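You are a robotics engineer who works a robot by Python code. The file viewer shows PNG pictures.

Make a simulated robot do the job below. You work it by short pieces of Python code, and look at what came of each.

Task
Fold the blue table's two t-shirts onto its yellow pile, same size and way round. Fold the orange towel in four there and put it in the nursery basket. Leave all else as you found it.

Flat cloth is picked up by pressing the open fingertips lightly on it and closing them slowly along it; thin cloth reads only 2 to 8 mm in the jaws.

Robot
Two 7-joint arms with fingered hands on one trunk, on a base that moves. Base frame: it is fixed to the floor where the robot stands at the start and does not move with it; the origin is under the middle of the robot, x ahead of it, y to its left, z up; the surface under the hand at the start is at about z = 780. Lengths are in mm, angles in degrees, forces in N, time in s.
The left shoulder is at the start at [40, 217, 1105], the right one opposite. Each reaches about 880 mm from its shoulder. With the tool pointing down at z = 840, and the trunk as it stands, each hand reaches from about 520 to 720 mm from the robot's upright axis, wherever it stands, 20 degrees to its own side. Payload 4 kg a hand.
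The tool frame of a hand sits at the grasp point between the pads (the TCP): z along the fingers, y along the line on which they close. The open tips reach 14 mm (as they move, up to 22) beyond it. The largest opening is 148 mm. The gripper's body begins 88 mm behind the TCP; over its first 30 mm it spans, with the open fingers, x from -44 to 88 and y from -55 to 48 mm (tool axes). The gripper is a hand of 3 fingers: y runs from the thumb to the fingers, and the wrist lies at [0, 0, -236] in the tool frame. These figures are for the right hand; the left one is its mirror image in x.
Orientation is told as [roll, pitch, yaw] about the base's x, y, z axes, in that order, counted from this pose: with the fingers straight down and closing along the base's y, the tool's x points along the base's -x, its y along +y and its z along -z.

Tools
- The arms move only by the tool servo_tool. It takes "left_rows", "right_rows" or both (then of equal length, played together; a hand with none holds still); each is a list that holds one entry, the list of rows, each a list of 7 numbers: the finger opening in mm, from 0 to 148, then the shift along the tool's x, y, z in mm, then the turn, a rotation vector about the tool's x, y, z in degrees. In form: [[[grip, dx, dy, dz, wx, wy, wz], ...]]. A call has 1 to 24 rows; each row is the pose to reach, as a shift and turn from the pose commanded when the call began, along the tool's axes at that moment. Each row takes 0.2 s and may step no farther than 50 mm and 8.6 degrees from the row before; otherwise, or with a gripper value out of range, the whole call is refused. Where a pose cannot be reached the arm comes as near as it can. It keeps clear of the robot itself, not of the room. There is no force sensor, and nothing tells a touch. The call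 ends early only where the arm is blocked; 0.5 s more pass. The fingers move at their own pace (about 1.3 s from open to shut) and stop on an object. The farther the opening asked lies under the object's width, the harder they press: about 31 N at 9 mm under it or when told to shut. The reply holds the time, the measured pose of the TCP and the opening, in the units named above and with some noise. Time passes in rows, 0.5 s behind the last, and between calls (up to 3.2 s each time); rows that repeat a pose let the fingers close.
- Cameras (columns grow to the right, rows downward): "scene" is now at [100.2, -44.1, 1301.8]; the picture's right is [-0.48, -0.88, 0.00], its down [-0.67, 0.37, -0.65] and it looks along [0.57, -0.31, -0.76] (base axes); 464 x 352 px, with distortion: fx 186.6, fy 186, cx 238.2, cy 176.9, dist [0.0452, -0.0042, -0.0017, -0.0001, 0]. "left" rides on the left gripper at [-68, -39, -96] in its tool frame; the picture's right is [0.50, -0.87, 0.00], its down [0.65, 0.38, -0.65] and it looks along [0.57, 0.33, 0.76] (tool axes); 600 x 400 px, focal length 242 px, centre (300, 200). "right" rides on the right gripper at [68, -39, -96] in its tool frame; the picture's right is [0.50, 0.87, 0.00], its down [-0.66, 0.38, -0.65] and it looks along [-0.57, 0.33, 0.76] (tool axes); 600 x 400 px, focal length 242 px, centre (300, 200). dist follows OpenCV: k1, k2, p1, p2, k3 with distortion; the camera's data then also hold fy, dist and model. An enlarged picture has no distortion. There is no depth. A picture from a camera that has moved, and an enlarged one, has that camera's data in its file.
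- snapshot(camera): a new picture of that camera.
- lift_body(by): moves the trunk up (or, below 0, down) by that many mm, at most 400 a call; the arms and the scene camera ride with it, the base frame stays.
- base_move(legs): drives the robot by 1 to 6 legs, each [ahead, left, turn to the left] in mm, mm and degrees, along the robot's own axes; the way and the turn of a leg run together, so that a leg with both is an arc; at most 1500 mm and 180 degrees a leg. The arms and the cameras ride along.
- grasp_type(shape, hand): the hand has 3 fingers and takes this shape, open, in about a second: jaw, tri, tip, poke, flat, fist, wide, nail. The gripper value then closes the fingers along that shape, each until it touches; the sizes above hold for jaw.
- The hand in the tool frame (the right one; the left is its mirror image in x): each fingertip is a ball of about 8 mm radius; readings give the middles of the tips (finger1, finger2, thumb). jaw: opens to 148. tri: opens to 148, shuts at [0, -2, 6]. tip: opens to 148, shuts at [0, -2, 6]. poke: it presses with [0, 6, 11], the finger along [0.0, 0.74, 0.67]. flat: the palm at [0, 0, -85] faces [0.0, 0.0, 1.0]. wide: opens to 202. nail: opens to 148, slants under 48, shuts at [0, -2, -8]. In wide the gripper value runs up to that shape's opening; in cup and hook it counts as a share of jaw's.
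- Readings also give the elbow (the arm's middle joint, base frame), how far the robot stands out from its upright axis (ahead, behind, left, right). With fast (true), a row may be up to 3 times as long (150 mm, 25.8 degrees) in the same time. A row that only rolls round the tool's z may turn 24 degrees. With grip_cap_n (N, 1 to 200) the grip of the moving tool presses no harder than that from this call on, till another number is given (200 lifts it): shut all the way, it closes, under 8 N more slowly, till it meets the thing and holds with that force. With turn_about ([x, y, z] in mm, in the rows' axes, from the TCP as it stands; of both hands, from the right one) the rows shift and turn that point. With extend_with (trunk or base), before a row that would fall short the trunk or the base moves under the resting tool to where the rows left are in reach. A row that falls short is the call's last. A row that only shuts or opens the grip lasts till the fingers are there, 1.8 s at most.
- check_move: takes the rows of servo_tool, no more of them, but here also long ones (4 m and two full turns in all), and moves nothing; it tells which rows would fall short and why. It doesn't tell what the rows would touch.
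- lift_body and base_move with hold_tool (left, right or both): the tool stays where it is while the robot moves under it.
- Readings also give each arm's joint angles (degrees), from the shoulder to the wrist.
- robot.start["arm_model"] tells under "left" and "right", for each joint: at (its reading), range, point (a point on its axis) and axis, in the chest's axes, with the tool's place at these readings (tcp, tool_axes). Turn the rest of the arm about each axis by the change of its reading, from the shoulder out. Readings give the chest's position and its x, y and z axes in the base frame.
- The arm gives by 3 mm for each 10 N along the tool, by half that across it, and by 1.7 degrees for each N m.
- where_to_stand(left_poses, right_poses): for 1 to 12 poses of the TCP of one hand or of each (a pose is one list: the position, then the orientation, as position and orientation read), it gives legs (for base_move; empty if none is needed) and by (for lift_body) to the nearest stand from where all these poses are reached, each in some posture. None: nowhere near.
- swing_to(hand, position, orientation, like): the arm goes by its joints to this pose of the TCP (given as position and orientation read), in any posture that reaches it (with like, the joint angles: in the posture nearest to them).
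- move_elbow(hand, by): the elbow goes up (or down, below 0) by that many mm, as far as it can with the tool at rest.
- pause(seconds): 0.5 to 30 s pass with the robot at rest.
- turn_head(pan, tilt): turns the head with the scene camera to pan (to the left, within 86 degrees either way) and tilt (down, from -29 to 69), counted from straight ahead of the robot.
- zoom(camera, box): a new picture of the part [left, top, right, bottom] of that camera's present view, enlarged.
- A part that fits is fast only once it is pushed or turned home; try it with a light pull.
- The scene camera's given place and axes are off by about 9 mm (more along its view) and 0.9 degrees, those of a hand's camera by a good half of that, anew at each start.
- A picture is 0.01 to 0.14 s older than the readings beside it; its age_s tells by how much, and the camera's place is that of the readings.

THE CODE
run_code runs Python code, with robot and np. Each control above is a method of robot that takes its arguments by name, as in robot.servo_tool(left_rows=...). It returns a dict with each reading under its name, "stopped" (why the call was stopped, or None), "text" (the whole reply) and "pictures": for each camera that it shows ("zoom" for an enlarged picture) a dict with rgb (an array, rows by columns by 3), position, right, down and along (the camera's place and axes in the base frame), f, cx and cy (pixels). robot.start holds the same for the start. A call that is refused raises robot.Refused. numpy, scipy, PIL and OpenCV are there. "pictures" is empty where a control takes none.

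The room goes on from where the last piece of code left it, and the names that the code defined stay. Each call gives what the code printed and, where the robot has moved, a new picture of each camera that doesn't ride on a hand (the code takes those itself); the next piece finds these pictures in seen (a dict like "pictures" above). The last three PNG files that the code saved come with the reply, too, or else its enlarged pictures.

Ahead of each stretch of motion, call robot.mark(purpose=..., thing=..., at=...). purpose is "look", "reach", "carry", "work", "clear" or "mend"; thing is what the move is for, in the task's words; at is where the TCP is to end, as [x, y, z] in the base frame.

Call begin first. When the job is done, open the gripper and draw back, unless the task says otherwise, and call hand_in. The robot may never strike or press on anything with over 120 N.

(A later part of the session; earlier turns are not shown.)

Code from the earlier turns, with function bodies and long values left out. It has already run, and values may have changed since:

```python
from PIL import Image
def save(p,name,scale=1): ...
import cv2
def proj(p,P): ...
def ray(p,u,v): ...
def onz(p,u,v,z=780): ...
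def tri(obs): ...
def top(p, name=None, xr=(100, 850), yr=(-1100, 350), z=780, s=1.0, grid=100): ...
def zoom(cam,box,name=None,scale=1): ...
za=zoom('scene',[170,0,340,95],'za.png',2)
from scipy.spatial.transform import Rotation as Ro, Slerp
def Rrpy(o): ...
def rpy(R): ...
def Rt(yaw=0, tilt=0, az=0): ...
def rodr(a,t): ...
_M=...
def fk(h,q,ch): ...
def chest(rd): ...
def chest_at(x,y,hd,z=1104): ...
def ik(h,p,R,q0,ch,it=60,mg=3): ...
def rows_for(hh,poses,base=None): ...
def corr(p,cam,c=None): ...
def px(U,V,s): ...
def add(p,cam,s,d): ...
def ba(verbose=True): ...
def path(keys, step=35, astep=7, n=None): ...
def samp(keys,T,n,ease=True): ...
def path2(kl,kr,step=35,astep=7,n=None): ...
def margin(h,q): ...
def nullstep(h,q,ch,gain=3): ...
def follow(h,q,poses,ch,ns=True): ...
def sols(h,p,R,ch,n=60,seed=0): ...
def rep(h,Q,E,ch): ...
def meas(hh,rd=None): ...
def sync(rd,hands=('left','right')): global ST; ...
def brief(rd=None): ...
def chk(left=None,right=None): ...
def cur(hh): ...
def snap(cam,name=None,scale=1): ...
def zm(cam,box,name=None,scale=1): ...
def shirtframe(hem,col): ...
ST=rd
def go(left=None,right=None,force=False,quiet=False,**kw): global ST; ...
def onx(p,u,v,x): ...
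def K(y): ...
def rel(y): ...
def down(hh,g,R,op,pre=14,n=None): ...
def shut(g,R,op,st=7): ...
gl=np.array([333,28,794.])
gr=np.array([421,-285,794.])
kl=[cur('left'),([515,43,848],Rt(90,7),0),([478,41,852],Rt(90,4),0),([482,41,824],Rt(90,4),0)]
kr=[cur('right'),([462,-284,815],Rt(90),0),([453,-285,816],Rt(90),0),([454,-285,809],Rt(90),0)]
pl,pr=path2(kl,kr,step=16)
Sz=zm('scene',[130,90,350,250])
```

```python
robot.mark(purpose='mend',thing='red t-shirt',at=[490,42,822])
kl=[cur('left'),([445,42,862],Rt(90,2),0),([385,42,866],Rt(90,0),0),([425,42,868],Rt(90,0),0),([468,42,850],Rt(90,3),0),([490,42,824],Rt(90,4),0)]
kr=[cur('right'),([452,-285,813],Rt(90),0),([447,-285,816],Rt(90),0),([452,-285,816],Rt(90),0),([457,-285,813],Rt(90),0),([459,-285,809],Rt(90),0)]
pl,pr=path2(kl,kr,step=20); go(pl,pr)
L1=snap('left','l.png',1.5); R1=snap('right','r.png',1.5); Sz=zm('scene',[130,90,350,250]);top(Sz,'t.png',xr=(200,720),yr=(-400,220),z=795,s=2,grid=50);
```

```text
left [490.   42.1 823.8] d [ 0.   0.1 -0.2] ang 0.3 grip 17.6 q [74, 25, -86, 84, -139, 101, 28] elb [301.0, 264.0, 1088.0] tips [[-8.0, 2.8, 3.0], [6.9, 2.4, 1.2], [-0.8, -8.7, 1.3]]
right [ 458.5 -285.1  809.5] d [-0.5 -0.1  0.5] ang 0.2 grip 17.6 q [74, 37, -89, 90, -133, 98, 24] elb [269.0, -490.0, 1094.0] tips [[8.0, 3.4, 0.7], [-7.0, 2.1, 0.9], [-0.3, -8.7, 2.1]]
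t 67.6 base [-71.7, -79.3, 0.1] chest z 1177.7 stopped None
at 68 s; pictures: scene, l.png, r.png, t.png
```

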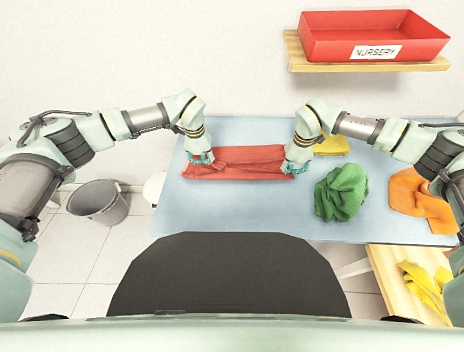

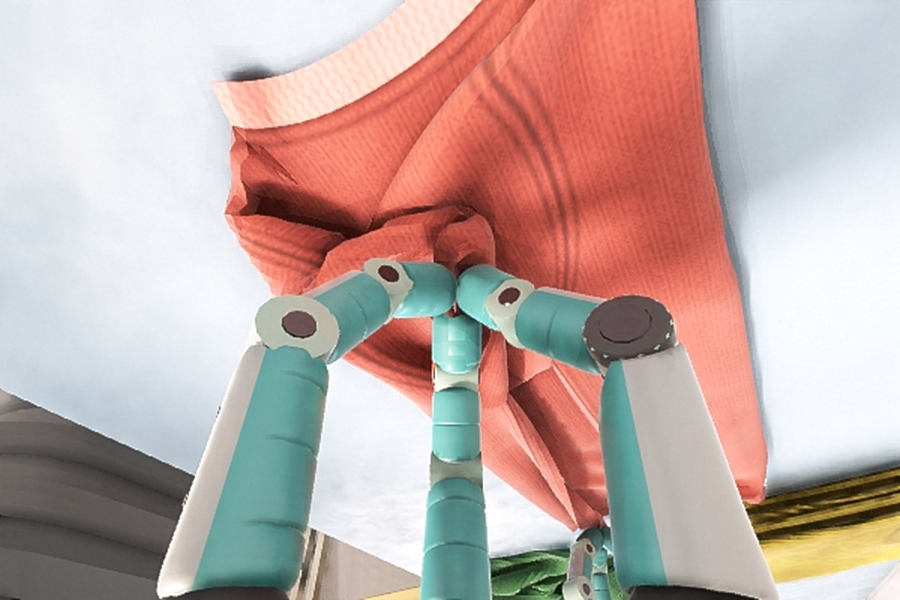

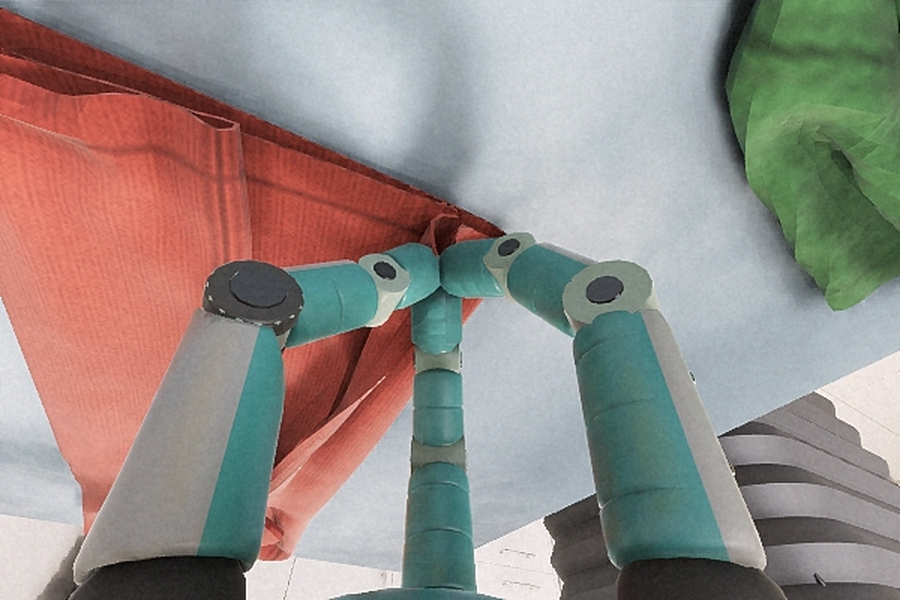

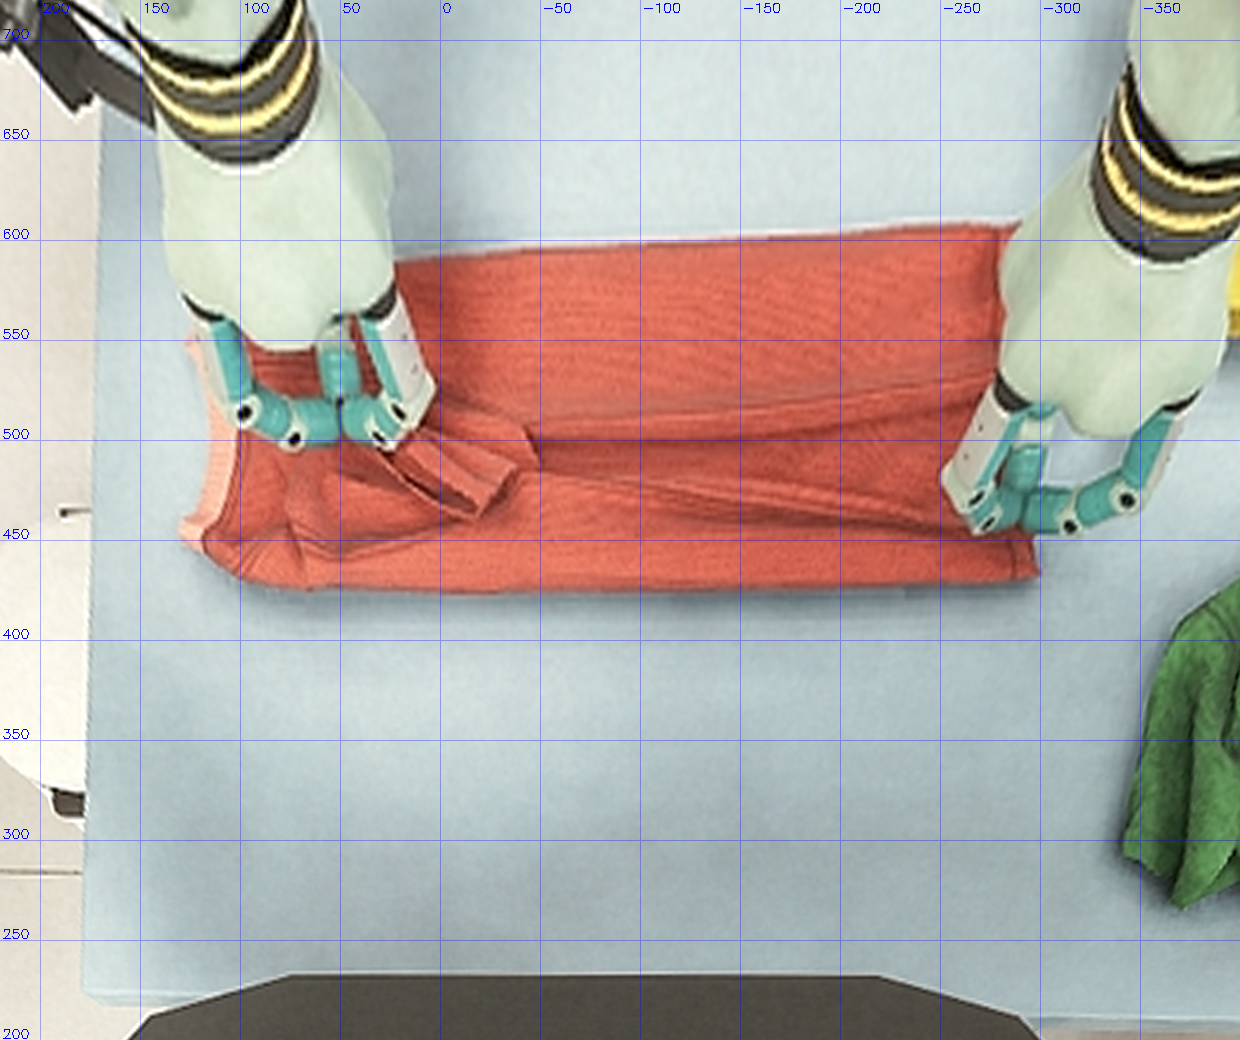

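```python
robot.mark(purpose='clear',thing='red t-shirt',at=[540,120,900])
pl=[([496,42,823],Rt(90,3),14),([506,42,822],Rt(90,2),30),([518,42,823],Rt(90,1),44),([530,42,830],Rt(90,0),50),([538,44,850],Rt(90,0),50),([540,60,880],Rt(90,0),50),([540,85,905],Rt(90,0),46),([540,100,915],Rt(90,0),42)]
pr=[([462,-285,808],Rt(90),14),([468,-285,808],Rt(90),30),([475,-285,809],Rt(90),44),([482,-285,816],Rt(90),50),([485,-285,836],Rt(90),50),([480,-280,868],Rt(90),50),([465,-265,895],Rt(90),46),([455,-255,905],Rt(90),42)]
go(pl,pr)
L1=snap('left','l.png',1.5); R1=snap('right','r.png',1.5); Sz=zm('scene',[160,110,320,220]);top(Sz,'t.png',xr=(350,680),yr=(-350,200),z=795,s=2.4,grid=50);
```

```text
left [540.6  99.8 914.8] d [ 0.6 -0.2 -0.2] ang 0.1 grip 42.6 q [86, 26, -87, 69, -128, 109, 8] elb [311.0, 268.0, 1158.0] tips [[-24.8, 13.8, 4.2], [24.5, 13.9, 5.1], [-0.5, -28.5, 6.5]]
right [ 455.1 -255.   905.2] d [0.1 0.  0.2] ang 0.2 grip 42.8 q [84, 35, -87, 95, -130, 110, 25] elb [285.0, -481.0, 1146.0] tips [[24.3, 13.8, 5.0], [-23.5, 13.8, 5.7], [-0.6, -29.0, 5.9]]
t 70.0 base [-71.7, -79.4, 0.1] chest z 1177.5 stopped None
at 70 s; pictures: scene, l.png, r.png, t.png
```

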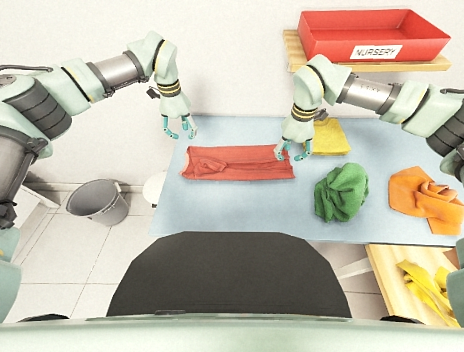

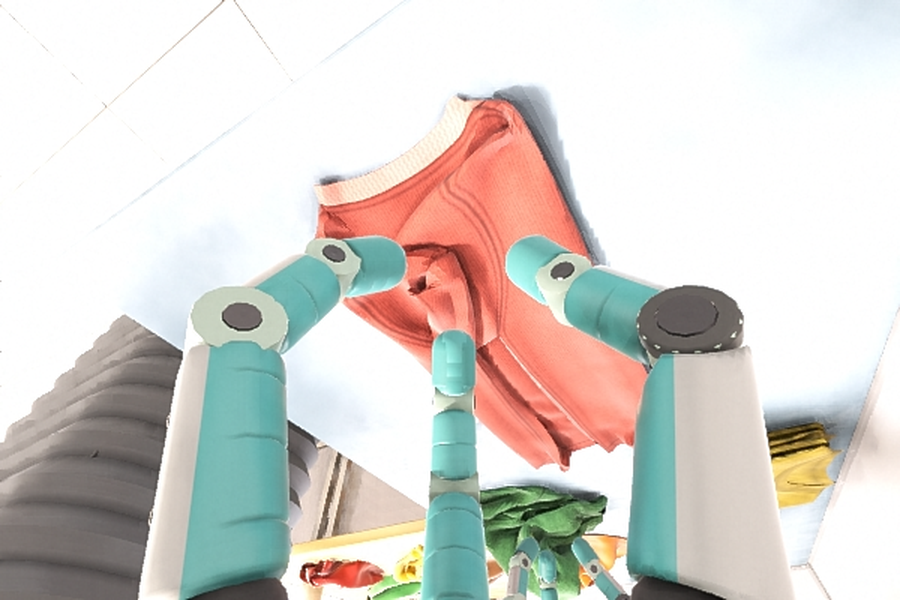

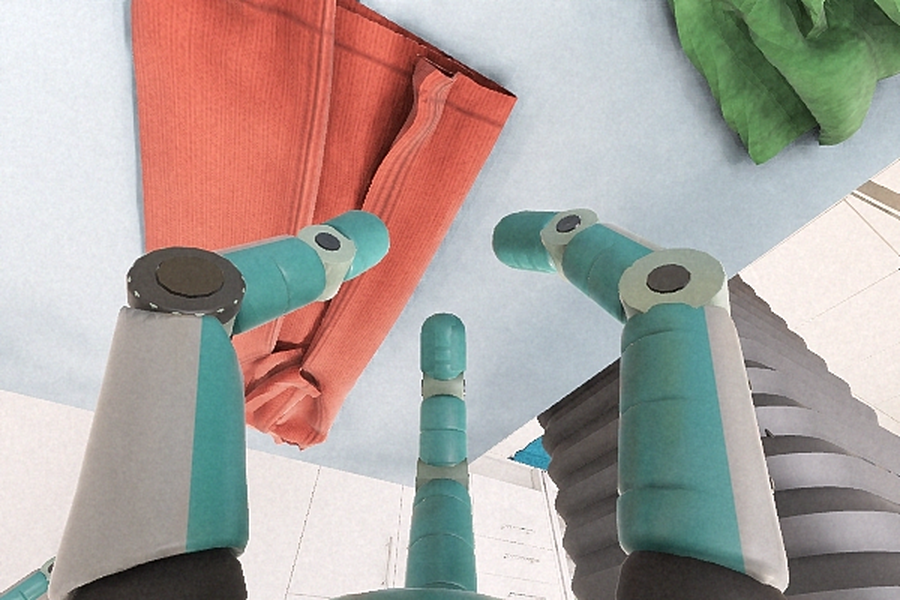

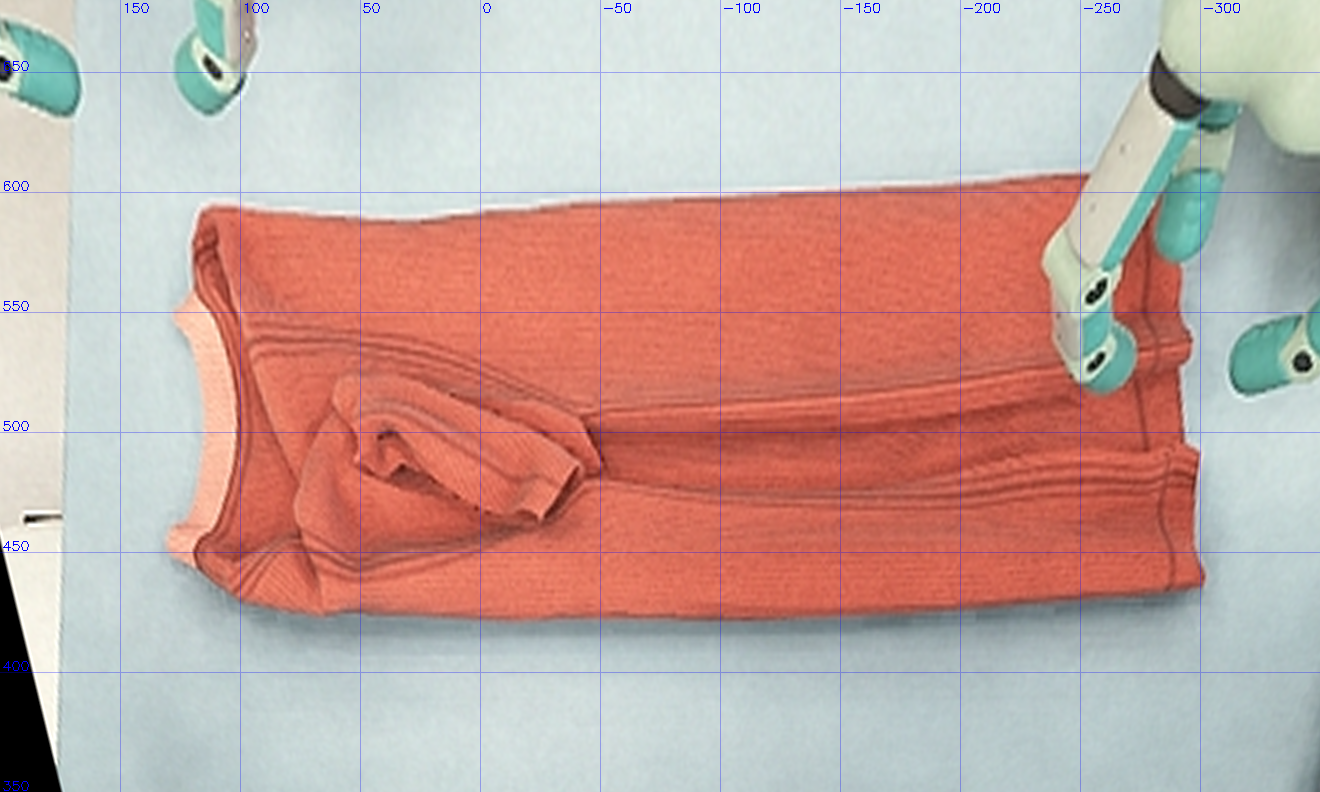

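```python
a=zm('left',[240,140,360,250],'a.png',1.5); b=zm('right',[150,220,240,300],'b.png',1.5)
c=zm('scene',[270,0,464,110],'c.png',2.5)
print(a['rgb'].shape,b['rgb'].shape,c['rgb'].shape)
```

```text
(400, 600, 3) (400, 600, 3) (354, 464, 3)
at 70 s; pictures: a.png, b.png, c.png
```

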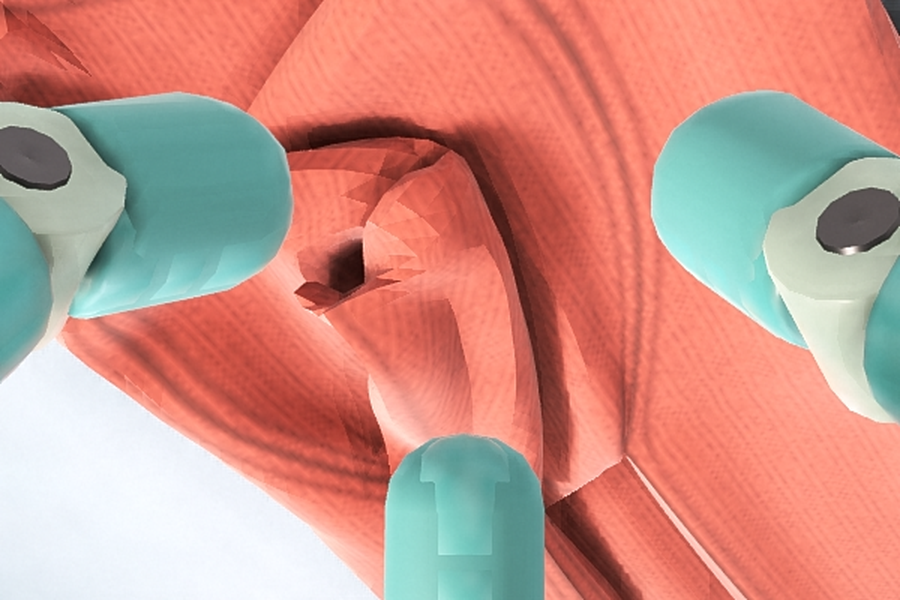

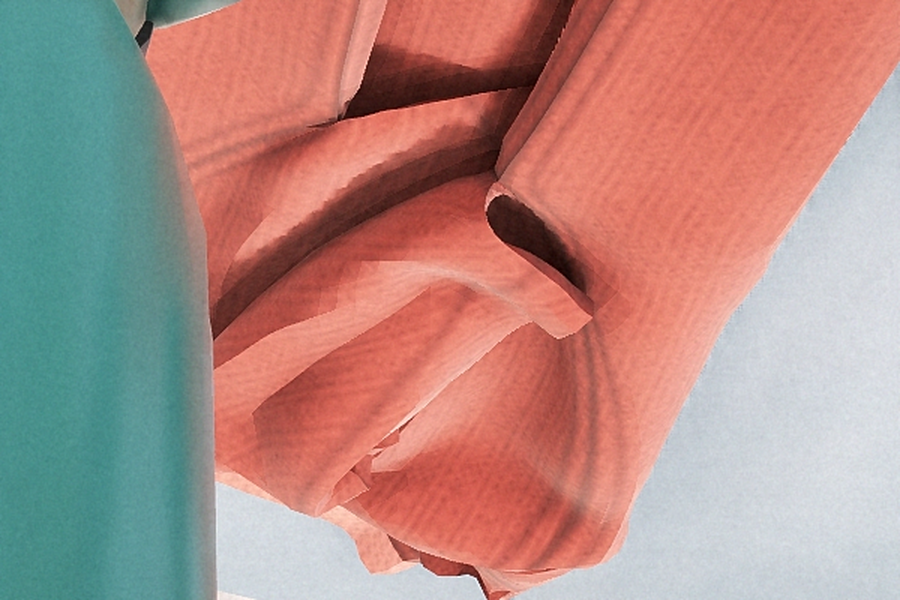

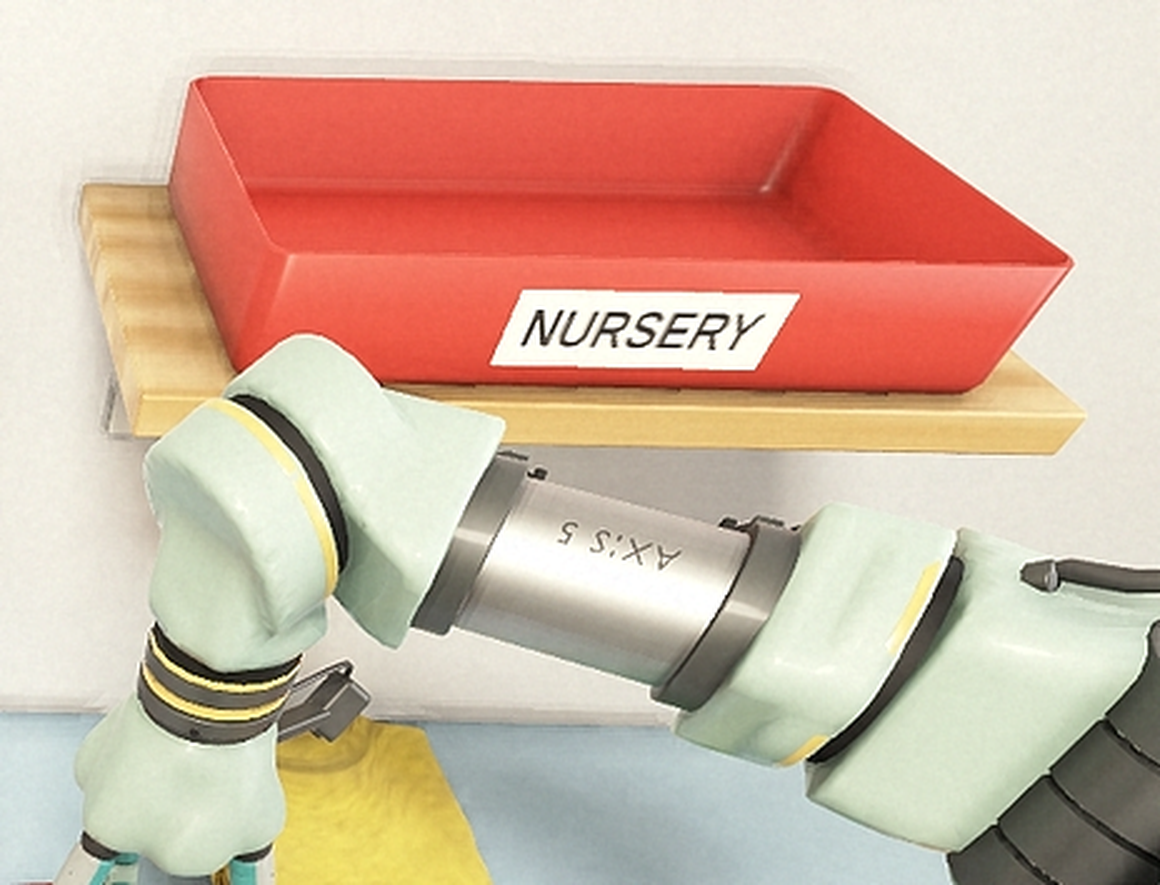

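```python
zA=corr(za,'scene')
for nm,p1,p2 in [('shelf back left top',(62,218),(84,185)),('front left top',(212,368),(142,395)),('front left bottom',(218,400),(136,434)),('basket rim fl',(283,205),(280,250)),('rim bl',(130,105),(196,79)),('rim fr',(835,128),(1073,262)),('rim br',(605,60),(826,88)),('bracket foot',(163,437),(108,433)),('floor br',(587,143),(765,190))]:
    print(nm,tri([(zA,*px(*p1,2)),(c,*px(*p2,2.5))]))
def inv_top(U,V,xr,yr,s,z): return np.array([xr[1]-V/s,yr[1]-U/s,z])
uv=proj(Sz,inv_top(541,520,(350,680),(-350,200),2.4,795)); print('cuff corner',tri([(Sz,*uv),(b,*px(575,330,1.5))]))
uv=proj(Sz,inv_top(378,470,(350,680),(-350,200),2.4,795)); print('tip',tri([(Sz,*uv),(a,*px(305,295,1.5))]))
for nm,p1 in [('bracket2 foot',(540,362)),('bracket1 foot',(172,437))]: print(nm,onx(zA,*px(*p1,2),808).round())
```

```text
shelf back left top (array([ 802.5, -236.7, 1120.9]), array([0.5, 0.5]))
front left top (array([ 586.2, -236.2, 1111.8]), array([1.5, 1.5]))
front left bottom (array([ 575.1, -233.9, 1101.5]), array([0.7, 0.7]))
basket rim fl (array([ 587.2, -277.4, 1167.9]), array([0.1, 0.1]))
rim bl (array([ 781.2, -278.8, 1171.3]), array([0.4, 0.4]))
rim fr (array([ 574.7, -584.2, 1170.4]), array([0.1, 0.1]))
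rim br (array([ 765.3, -579.3, 1173.1]), array([1.5, 1.5]))
bracket foot (array([ 797.3, -275.9,  994.7]), array([0.6, 0.6]))
floor br (array([ 783.4, -588.7, 1127.3]), array([0.5, 0.5]))
cuff corner (array([453.5, -26.2, 811.2]), array([2.1, 2.1]))
tip (array([475. ,  41. , 805.5]), array([1.2, 1.2]))
bracket2 foot [ 808. -590.  986.]
bracket1 foot [ 808. -286.  988.]
at 70 s; pictures: none, as the robot has not moved
```

```python
ch=chest(ST); im=np.ascontiguousarray(cv2.resize(np.asarray(c['rgb']).astype(np.uint8),None,fx=2.5,fy=2.5))
p,R,P,A=fk('right',ST['right_joint angles'],ch)
def spheres(h,q,ch):
    p,R,P,A=fk(h,q,ch); W=P[5]; E=P[3]; z=R[:,2]; f=(W-E)/np.linalg.norm(W-E)
    a6=A[5]*np.sign(-(A[5]@z)); sx=-1 if h=='left' else 1
    S=[(W,52),(W+a6*38,62),(W-f*60+a6*25,62),(p-z*170,42),(p-z*115,52),(p-z*60,52),(p-z*10,22),(p+R@np.array([sx*78,-45,-108.]),30),(E,70)]
    S+=[(W+(E-W)*t,50) for t in (.4,.6,.8)]+[(E+(P[1]-E)*t,68) for t in (.25,.5)]
    return S
for cc,rr in spheres('right',ST['right_joint angles'],ch):
    uv=proj(c,cc)*2.5; d=(cc-c['position'])@c['along']
    if d>50: cv2.circle(im,(int(uv[0]),int(uv[1])),int(rr*c['f']/d*2.5),(0,0,255),1)
Image.fromarray(im).save('c.png')
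BOX=dict(shelf=([575,-635,1098],[830,-233,1120]),basket=([575,-590,1120],[785,-275,1174]),wall=([808,-2000,0],[900,2000,2000]),br1=([790,-292,985],[830,-268,1100]),br2=([790,-602,985],[830,-573,1100]),table=([215,-1070,740],[810,180,772]),wood=([-900,-1100,740],[200,-450,850]),bottle=([-200,-700,780],[-60,-560,1010]))
def clear(h,q,ch,skip=()):
    best=(1e9,None,None)
    for i,(cc,rr) in enumerate(spheres(h,q,ch)):
        for k,(lo,hi) in BOX.items():
            if k in skip or (k=='table' and i in (5,6)): continue
            d=np.linalg.norm(np.maximum(0,np.maximum(np.array(lo)-cc,cc-np.array(hi))))-rr
            if d<best[0]: best=(round(d),k,i)
    return best
def armgap(ql,qr,ch):
    a=spheres('left',ql,ch); b=spheres('right',qr,ch)
    return min((round(np.linalg.norm(c1-c2)-r1-r2),i,j) for i,(c1,r1) in enumerate(a) for j,(c2,r2) in enumerate(b))
def sim(left=None,right=None,ch=None,q=None,ns=False,skip=()):
    ch=ch or chest(ST); q=q or {h:np.array(ST[h+'_joint angles']) for h in ('left','right')}; out={}
    n=len(left if left is not None else right)
    for h,ps in (('left',left),('right',right)):
        if ps is None: out[h]=np.tile(q[h],(n,1)); continue
        Q,E=follow(h,q[h],ps,ch,ns); out[h]=Q
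        cl=[clear(h,x,ch,skip) for x in Q]; i=int(np.argmin([x[0] for x in cl]))
        print(' ',h,rep(h,Q,E,ch),'clear',cl[i],'row',i,'/',n)
    g=[armgap(a,b,ch) for a,b in zip(out['left'],out['right'])]; print('  gap',min(g),'row',g.index(min(g)))
    return {h:out[h][-1] for h in out}
```

```text
at 70 s; pictures: c.png
```

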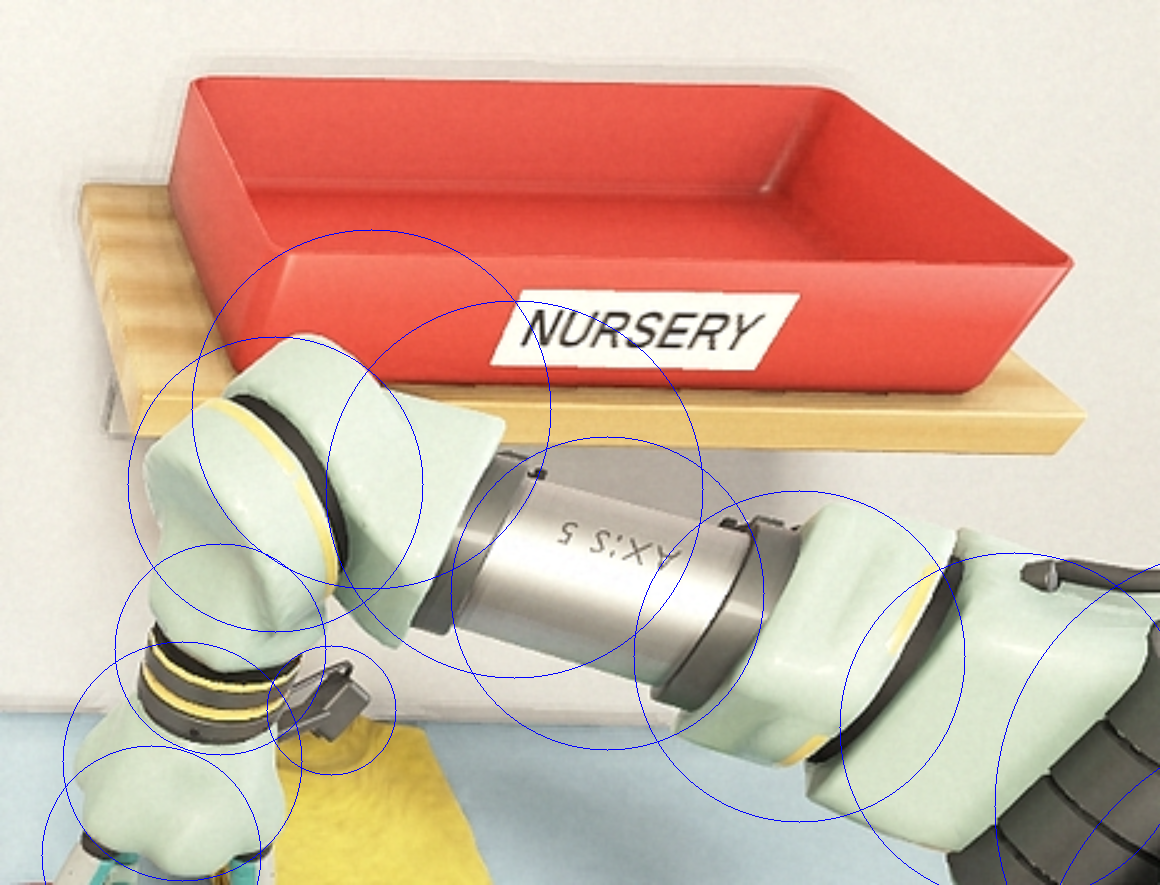

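```python
def spheres(h,q,ch):
    p,R,P,A=fk(h,q,ch); W=P[5]; E=P[3]; z=R[:,2]; f=(W-E)/np.linalg.norm(W-E)
    a6=A[5]*np.sign(-(A[5]@z)); sx=-1 if h=='left' else 1
    S=[(W,52),(W+a6*18,48),(W-f*70,52),(p-z*170,38),(p-z*112,50),(p-z*55,52),(p-z*8,22),(p+R@np.array([sx*78,-45,-106.]),28),(E,70)]
    S+=[(W+(E-W)*t,48) for t in (.45,.62,.8)]+[(E+(P[1]-E)*t,68) for t in (.25,.5)]
    return S
def Rz(a): return Ro.from_euler('z',a,degrees=True).as_matrix()
def Rx(a): return Ro.from_euler('x',a,degrees=True).as_matrix()
def Ry(a): return Ro.from_euler('y',a,degrees=True).as_matrix()
def pair(c,az,tau,s,yl,yr,gl_=0,gr_=0,g=0):
    n=Rz(az)@[0,1,0]; c=np.array(c,float); B=Rz(az)@Ry(-tau)
    return (c+n*s/2,B@Rx(-gl_)@Rt(yl),g),(c-n*s/2,B@Rx(gr_)@Rt(yr),g)
def pairs(ks): return [k[0] for k in ks],[k[1] for k in ks]
for stand in [(20,-150,-15,1178),(20,-150,-15,1110)]:
  ch=chest_at(*stand); print('STAND',stand)
  q={'left':ik('left',np.array([545,-20,870.]),Rt(90),ST['left_joint angles'],ch)[0],'right':ik('right',np.array([340,-490,930.]),Rt(75),ST['right_joint angles'],ch)[0]}
  for yaw in (0,60):
    ps=path([([545,-20,870],Rt(90),40),([515,-277,860],Rt(yaw,10),40),([515,-277,797],Rt(yaw,10),40),([512,-200,930],Rt(yaw,5),0),([508,-60,970],Rt(yaw,20,-90),0),([503,60,890],Rt(yaw,45,-90),0),([500,110,825],Rt(yaw,55,-90),0)])
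    print('hem yaw',yaw); q2=sim(left=ps,ch=ch,q=q)
  for yl,yr in [(90,90),(150,120),(90,270),(90,240)]:
    ks=[pair((511,-75,800),-90,0,130,yl,yr,3,18),pair((511,-60,1020),-88,5,130,yl,yr,5,18),pair((570,-110,1030),-40,55,130,yl,yr,10,16),pair((620,-260,1025),-15,92,130,yl,yr,14,14),pair((650,-430,1025),0,98,130,yl,yr,18,10),pair((765,-448,1022),0,98,130,yl,yr,18,10),pair((660,-448,930),0,75,130,yl,yr,18,12),pair((565,-448,840),0,48,130,yl,yr,16,14)]
    kl,kr=pairs(ks); pl,pr=path2(kl,kr)
    qq={h:follow(h,q[h],path([(fk(h,q[h],ch)[0],fk(h,q[h],ch)[1],0),k[0]]),ch,False)[0][-1] for h,k in (('left',kl),('right',kr))}
    print('carry',yl,yr,len(pl),qq['left'].round(),qq['right'].round()); sim(pl,pr,ch,qq)
```

```text
STAND (20, -150, -15, 1178)
hem yaw 0
  left err 0 minmargin [77. 33. 44. 27. 27. 56. 47.] elbow z 1106..1196 y -8..378 maxdq 15 clear (16, 'shelf', 1) row 7 / 34
  gap (150, 0, 4) row 15
hem yaw 60
  left err 0 minmargin [ 84.  34.  53.  27.  18.  53. 111.] elbow z 1074..1160 y -1..379 maxdq 14 clear (19, 'shelf', 1) row 4 / 28
  gap (150, 0, 4) row 9
carry 90 90 43 [  78.   36.  -98.   87. -123.   91.  -50.] [  70.  -12.  -99.   91. -160.  104.  149.]
  left err 134 minmargin [ 69.   6.  49.  18.  10.  53. 112.] elbow z 831..1233 y -121..331 maxdq 42 clear (-11, 'table', 8) row 23 / 43
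  right err 127 minmargin [44.  3.  9. 30.  3. 42. 23.] elbow z 859..1361 y -542..-301 maxdq 161 clear (-39, 'wood', 8) row 39 / 43
  gap (34, 5, 5) row 23
carry 150 120 43 [  73.   37.  -90.   87. -130.   98.    6.] [  70.  -12.  -99.   91. -160.  104.  119.]
  left err 58 minmargin [74.  3. 58. 18. 12. 46. 86.] elbow z 842..1211 y -135..324 maxdq 89 clear (0, 'table', 8) row 22 / 43
  right err 127 minmargin [44.  3.  9. 30.  3. 42. 51.] elbow z 865..1361 y -538..-294 maxdq 167 clear (-43, 'wood', 8) row 39 / 43
  gap (37, 5, 5) row 13
carry 90 270 43 [  78.   36.  -98.   87. -123.   91.  -50.] [  80.  -14. -110.   91. -145.   89.  -17.]
  left err 134 minmargin [ 69.   6.  49.  18.  10.  53. 112.] elbow z 831..1233 y -121..331 maxdq 42 clear (-11, 'table', 8) row 23 / 43
  right err 127 minmargin [44.  3.  9. 30.  4. 44.  4.] elbow z 919..1362 y -669..-300 maxdq 98 clear (-38, 'shelf', 5) row 25 / 43
  gap (1, 4, 7) row 23
carry 90 240 43 [  78.   36.  -98.   87. -123.   91.  -50.] [  77.  -13. -106.   91. -150.   94.    8.]
  left err 134 minmargin [ 69.   6.  49.  18.  10.  53. 112.] elbow z 831..1233 y -121..331 maxdq 42 clear (-11, 'table', 8) row 23 / 43
  right err 127 minmargin [44.  3.  9. 30.  4. 44.  3.] elbow z 855..1362 y -639..-300 maxdq 124 clear (-65, 'wood', 8) row 26 / 43
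  gap (6, 4, 7) row 13
STAND (20, -150, -15, 1110)
hem yaw 0
  left err 0 minmargin [70. 34. 47. 28. 31. 49. 56.] elbow z 1079..1169 y -2..388 maxdq 13 clear (17, 'shelf', 1) row 7 / 34
  gap (150, 0, 4) row 15
hem yaw 60
  left err 0 minmargin [ 76.  35.  55.  28.  22.  48. 118.] elbow z 1052..1138 y 2..388 maxdq 13 clear (19, 'shelf', 1) row 4 / 28
  gap (150, 0, 4) row 9
carry 90 90 43 [  86.   38.  -97.   91. -121.   98.  -52.] [  75.  -12.  -92.   96. -160.  114.  144.]
  left err 147 minmargin [ 61.   7.  50.  15.   4.  45. 106.] elbow z 775..1205 y -119..328 maxdq 39 clear (-67, 'table', 8) row 23 / 43
  right err 107 minmargin [33.  4.  5. 26.  3. 34. 29.] elbow z 803..1348 y -570..-304 maxdq 166 clear (-70, 'wood', 8) row 38 / 43
  gap (32, 5, 5) row 23
carry 150 120 43 [  80.   38.  -89.   91. -128.  105.    5.] [  74.  -12.  -92.   96. -161.  115.  113.]
  left err 150 minmargin [66. 11. 58. 15.  5. 39. 82.] elbow z 774..1186 y -99..319 maxdq 40 clear (-65, 'table', 8) row 41 / 43
  right err 107 minmargin [33.  4.  5. 26.  3. 34. 59.] elbow z 802..1348 y -573..-304 maxdq 164 clear (-70, 'wood', 8) row 38 / 43
  gap (34, 5, 5) row 23
carry 90 270 43 [  86.   38.  -97.   91. -121.   98.  -52.] [  88.  -14. -105.   96. -139.   93.  -18.]
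  left err 147 minmargin [ 61.   7.  50.  15.   4.  45. 106.] elbow z 775..1205 y -119..328 maxdq 39 clear (-67, 'table', 8) row 23 / 43
  right err 112 minmargin [34.  4. 10. 26.  4. 55.  5.] elbow z 889..1341 y -680..-293 maxdq 103 clear (-34, 'shelf', 5) row 25 / 43
  gap (4, 5, 7) row 23
carry 90 240 43 [  86.   38.  -97.   91. -121.   98.  -52.] [  85.  -13. -102.   96. -144.   98.    8.]
  left err 147 minmargin [ 61.   7.  50.  15.   4.  45. 106.] elbow z 775..1205 y -119..328 maxdq 39 clear (-67, 'table', 8) row 23 / 43
  right err 108 minmargin [33.  4.  5. 26.  3. 50.  3.] elbow z 813..1349 y -648..-298 maxdq 131 clear (-70, 'wood', 8) row 26 / 43
  gap (6, 4, 7) row 13
at 70 s; pictures: none, as the robot has not moved
```

```python
def family(h,p,R,ch,q0,step=6,n=70):
    # all postures joined to q0 by self-motion, ignoring limits
    rg=_M[h]['rg'].copy(); _M[h]['rg']=np.array([[-900,900.]]*7)
    try:
        q,e=ik(h,np.asarray(p,float),R,q0,ch,it=150); out=[]
        if e>1: return out
        for sg in (1,-1):
            qq=q.copy(); prev=None; br=[]
            for k in range(n):
                pp,RR,P,A=fk(h,qq,ch); J=np.vstack([np.cross(A,pp-P).T,200*A.T]); nv=np.linalg.svd(J)[2][-1]
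                if prev is None: nv=nv*np.sign((J[:3,:0].sum()+np.cross(A[:3],P[3]-P[:3])[:,2]@nv[:3]) or 1)*sg
                elif nv@prev<0: nv=-nv
                prev=nv; qq,e=ik(h,np.asarray(p,float),R,qq+step*nv,ch); br.append(qq.copy())
            out=br[::-1]+[q]+out if sg==-1 else out+br
        return out
    finally: _M[h]['rg']=rg
ch=chest_at(20,-150,-15,1178)
ks=[pair((511,-75,800),-90,0,130,90,90,3,18),pair((511,-60,1020),-88,5,130,90,90,5,18),pair((570,-110,1030),-40,55,130,90,90,10,16),pair((620,-260,1025),-15,92,130,90,90,14,14),pair((650,-430,1025),0,98,130,90,90,18,10),pair((765,-448,1022),0,98,130,90,90,18,10),pair((660,-448,930),0,75,130,90,90,18,12),pair((565,-448,840),0,48,130,90,90,16,14)]
for hi,h_ in enumerate(('left','right')):
    for i,k in enumerate(ks):
        fam=family(h_,k[hi][0],k[hi][1],ch,[78,30,-90,90,-135,90,20],step=8,n=16)
        print(h_,i,k[hi][0].round(),'wrist',(k[hi][0]-236*k[hi][1][:,2]).round())
        for q in fam[::4]:
            el=fk(h_,q,ch)[2][3]
            if el[2]>900 and margin(h_,q)[:4].min()>0: print('    ',q.round(),el.round())
```

```text
[  81.   36. -103.   87. -119.   87.  -48.] [ 461.  157. 1125.]
     [  92.   32. -122.   87. -102.   71.  -43.] [ 471.  136. 1175.]
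     [ 101.   25. -140.   87.  -84.   56.  -42.] [ 475.  101. 1221.]
left 1 [ 576.  -58. 1020.] wrist [ 596.  -37. 1254.]
     [  74.   35.  -48.   91. -181.  174. -107.] [ 458.  161. 1112.]
     [  77.   37.  -53.   91. -162.  157.  -90.] [ 457.  170. 1126.]
     [  83.   40.  -64.   91. -142.  140.  -76.] [ 455.  184. 1154.]
     [  92.   42.  -79.   91. -124.  124.  -66.] [ 451.  195. 1195.]
     [ 103.   43.  -98.   91. -108.  108.  -59.] [ 444.  198. 1242.]
     [ 115.   40. -117.   91.  -92.   93.  -57.] [ 435.  188. 1293.]
     [ 125.   34. -136.   91.  -74.   79.  -59.] [ 422.  163. 1344.]
left 2 [ 612.  -60. 1030.] wrist [ 492.   94. 1163.]
     [  34.   33.    0.  120. -155.  111.  -34.] [355. 193. 941.]
     [  35.   45.  -12.  120. -143.   93.  -18.] [351. 251. 981.]
     [  42.   56.  -27.  120. -133.   75.   -5.] [ 348.  296. 1037.]
     [  54.   65.  -48.  120. -126.   60.    5.] [ 348.  321. 1092.]
     [  72.   69.  -70.  120. -123.   49.   14.] [ 348.  331. 1138.]
     [  90.   70.  -93.  120. -122.   40.   21.] [ 350.  333. 1177.]
     [ 108.   68. -116.  120. -122.   30.   30.] [ 352.  329. 1216.]
     [ 123.   63. -136.  120. -127.   20.   45.] [ 355.  317. 1259.]
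left 3 [ 637. -197. 1025.] wrist [ 431.  -83. 1017.]
     [  30.   28.  -41.  120. -214.   57.   37.] [333. 152. 903.]
     [  42.   37.  -60.  120. -223.   65.   55.] [377. 185. 960.]
     [  58.   41.  -81.  120. -229.   74.   68.] [ 414.  196. 1025.]
     [  74.   40. -103.  120. -234.   84.   80.] [ 445.  186. 1093.]
     [  90.   35. -125.  120. -236.   95.   92.] [ 466.  152. 1163.]
     [ 103.   23. -146.  120. -237.  107.  105.] [ 475.   89. 1232.]
left 4 [ 650. -365. 1025.] wrist [ 428. -292.  994.]
     [  44.    2.  -60.   90. -248.   73.   50.] [367. -28. 926.]
     [  58.    7.  -81.   90. -245.   90.   59.] [421. -13. 990.]
     [  73.    7. -102.   90. -238.  103.   69.] [ 454.  -24. 1067.]
     [  87.    1. -122.   90. -228.  112.   83.] [ 461.  -58. 1143.]
     [  97.   -8. -140.   90. -214.  114.  100.] [ 442. -108. 1203.]
left 5 [ 765. -383. 1022.] wrist [ 543. -310.  991.]
     [  43.  -19.  -16.   58. -261.   25.   60.] [ 329. -135.  949.]
     [  48.   -9.  -39.   58. -253.   41.   67.] [369. -94. 960.]
     [  57.   -2.  -63.   58. -244.   55.   75.] [407. -66. 994.]
     [  68.    1.  -86.   58. -234.   67.   85.] [ 436.  -57. 1043.]
     [  79.   -0. -110.   58. -222.   75.   96.] [ 450.  -69. 1097.]
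     [  88.   -6. -133.   58. -208.   79.  110.] [ 446.  -98. 1145.]
left 6 [ 660. -383.  930.] wrist [ 443. -310.  988.]
     [  41.   -3.  -53.   83. -230.   74.   43.] [347. -57. 918.]
     [  54.    3.  -74.   83. -224.   84.   58.] [404. -34. 972.]
     [  68.    5.  -95.   83. -215.   90.   74.] [ 442.  -36. 1041.]
     [  81.    1. -115.   83. -204.   91.   91.] [ 456.  -60. 1111.]
     [  92.   -6. -133.   83. -191.   87.  110.] [ 447. -100. 1172.]
left 7 [ 565. -383.  840.] wrist [ 396. -318.  992.]
     [  41.   -3.  -60.   90. -218.  101.   39.] [345. -54. 915.]
     [  54.    2.  -78.   90. -205.  101.   57.] [401. -40. 970.]
     [  67.    3.  -96.   90. -192.   96.   75.] [ 437.  -45. 1035.]
     [  80.   -0. -113.   90. -179.   88.   94.] [ 452.  -68. 1102.]
     [  91.   -7. -129.   90. -168.   78.  113.] [ 445. -104. 1164.]
     [ 100.  -16. -144.   90. -158.   66.  132.] [ 417. -150. 1214.]
right 0 [446. -75. 800.] wrist [ 373.  -75. 1024.]
     [  38.  -16.  -65.   91. -220.  141.   93.] [ 247. -300.  916.]
     [  47.  -13.  -75.   91. -200.  132.  111.] [ 284. -329.  949.]
     [  57.  -11.  -86.   91. -181.  121.  129.] [ 316. -346.  991.]
     [  68.  -11.  -97.   91. -164.  107.  146.] [ 342. -352. 1044.]
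     [  79.  -14. -109.   91. -147.   91.  161.] [ 360. -342. 1104.]
     [  90.  -19. -120.   91. -131.   74.  175.] [ 365. -315. 1166.]
right 1 [ 446.  -62. 1020.] wrist [ 372.  -45. 1244.]
     [  85.  -19.  -74.   92. -233.  212.   55.] [ 364. -312. 1160.]
     [  79.  -21.  -68.   92. -220.  190.   72.] [ 359. -300. 1129.]
     [  79.  -21.  -68.   92. -202.  171.   90.] [ 359. -300. 1128.]
     [  83.  -20.  -71.   92. -182.  155.  108.] [ 362. -307. 1147.]
     [  89.  -18.  -77.   92. -162.  138.  124.] [ 365. -317. 1181.]
     [  97.  -17.  -85.   92. -142.  121.  138.] [ 363. -324. 1227.]
     [ 108.  -17.  -94.   92. -123.  103.  149.] [ 350. -321. 1283.]
     [ 120.  -19. -105.   92. -104.   84.  156.] [ 325. -303. 1340.]
     [ 132.  -23. -116.   92.  -84.   65.  157.] [ 288. -270. 1387.]
right 2 [ 528. -160. 1030.] wrist [ 344.  -90. 1160.]
     [  85.  -10.  -90.  106. -256.  200.    9.] [ 367. -369. 1153.]
     [  81.  -10.  -86.  106. -241.  178.   24.] [ 365. -367. 1127.]
     [  84.  -10.  -89.  106. -221.  163.   44.] [ 367. -368. 1147.]
     [  91.  -10.  -94.  106. -202.  149.   63.] [ 368. -368. 1184.]
     [  99.  -11. -101.  106. -183.  135.   82.] [ 365. -360. 1230.]
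     [ 108.  -14. -109.  106. -165.  119.   99.] [ 353. -342. 1281.]
     [ 119.  -18. -118.  106. -149.  102.  115.] [ 330. -310. 1332.]
right 3 [ 603. -323. 1025.] wrist [ 367. -319. 1017.]
     [  48.   24.  -69.  115. -231.   78.   52.] [ 227. -553.  960.]
     [  65.   27.  -90.  115. -234.   89.   65.] [ 264. -577. 1035.]
     [  81.   24. -112.  115. -234.  100.   78.] [ 299. -571. 1116.]
     [  96.   15. -132.  115. -231.  110.   93.] [ 329. -529. 1196.]
right 4 [ 650. -495. 1025.] wrist [ 420. -536.  993.]
     [  32.   27.  -25.   93. -148.   16.   -3.] [ 154. -567.  914.]
     [  34.   31.  -31.   93. -167.   13.   22.] [ 153. -587.  929.]
     [  37.   34.  -37.   93. -187.   12.   46.] [ 153. -601.  943.]
     [  39.   37.  -43.   93. -207.   13.   69.] [ 154. -615.  958.]
     [  44.   40.  -52.   93. -227.   18.   92.] [ 158. -632.  982.]
     [  53.   44.  -68.   93. -241.   27.  110.] [ 168. -652. 1021.]
     [  67.   46.  -90.   93. -249.   39.  122.] [ 186. -664. 1074.]
     [  82.   44. -113.   93. -251.   53.  129.] [ 211. -662. 1129.]
right 5 [ 765. -513. 1022.] wrist [ 535. -554.  990.]
     [  47.    6.   -2.   56. -266.  -31.  111.] [ 270. -474.  954.]
     [  49.   14.  -22.   56. -248.  -18.  104.] [ 259. -515.  966.]
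     [  51.   18.  -33.   56. -225.  -11.   87.] [ 256. -537.  979.]
     [  53.   21.  -40.   56. -201.   -9.   68.] [ 256. -548.  988.]
     [  54.   22.  -45.   56. -177.   -8.   47.] [ 256. -556.  996.]
     [  56.   23.  -50.   56. -153.   -9.   27.] [ 256. -563. 1004.]
     [  58.   25.  -58.   56. -128.  -12.    9.] [ 258. -571. 1016.]
     [  63.   27.  -70.   56. -103.  -18.   -3.] [ 261. -582. 1038.]
     [ 71.  28. -90.  56. -82. -29.  -4.] [ 271. -590. 1073.]
right 6 [ 660. -513.  930.] wrist [ 437. -562.  990.]
     [  33.   22.  -16.   86. -142.   46.  -28.] [ 171. -545.  908.]
     [  38.   32.  -34.   86. -141.   33.   -7.] [ 164. -596.  944.]
     [  45.   39.  -50.   86. -148.   24.   16.] [ 166. -628.  983.]
     [  52.   42.  -63.   86. -161.   19.   40.] [ 172. -645. 1014.]
     [  58.   44.  -74.   86. -178.   17.   64.] [ 178. -655. 1040.]
     [  65.   45.  -85.   86. -196.   17.   87.] [ 186. -660. 1064.]
     [  72.   45.  -97.   86. -213.   20.  110.] [ 197. -663. 1091.]
     [  81.   43. -113.   86. -228.   26.  130.] [ 214. -660. 1127.]
right 7 [ 565. -513.  840.] wrist [ 395. -570.  993.]
     [  27.   27.  -15.   96. -155.   78.  -25.] [ 131. -567.  902.]
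     [  33.   38.  -33.   96. -145.   64.   -9.] [ 124. -619.  945.]
     [  43.   46.  -53.   96. -139.   50.    6.] [ 129. -656.  996.]
     [  56.   51.  -74.   96. -136.   38.   21.] [ 142. -677. 1046.]
     [  70.   51.  -95.   96. -138.   28.   38.] [ 160. -684. 1091.]
     [  81.   50. -112.   96. -147.   21.   59.] [ 178. -683. 1129.]
     [  88.   47. -124.   96. -163.   17.   82.] [ 194. -677. 1156.]
     [  93.   44. -133.   96. -182.   15.  106.] [ 208. -669. 1176.]
at 70 s; pictures: none, as the robot has not moved
```

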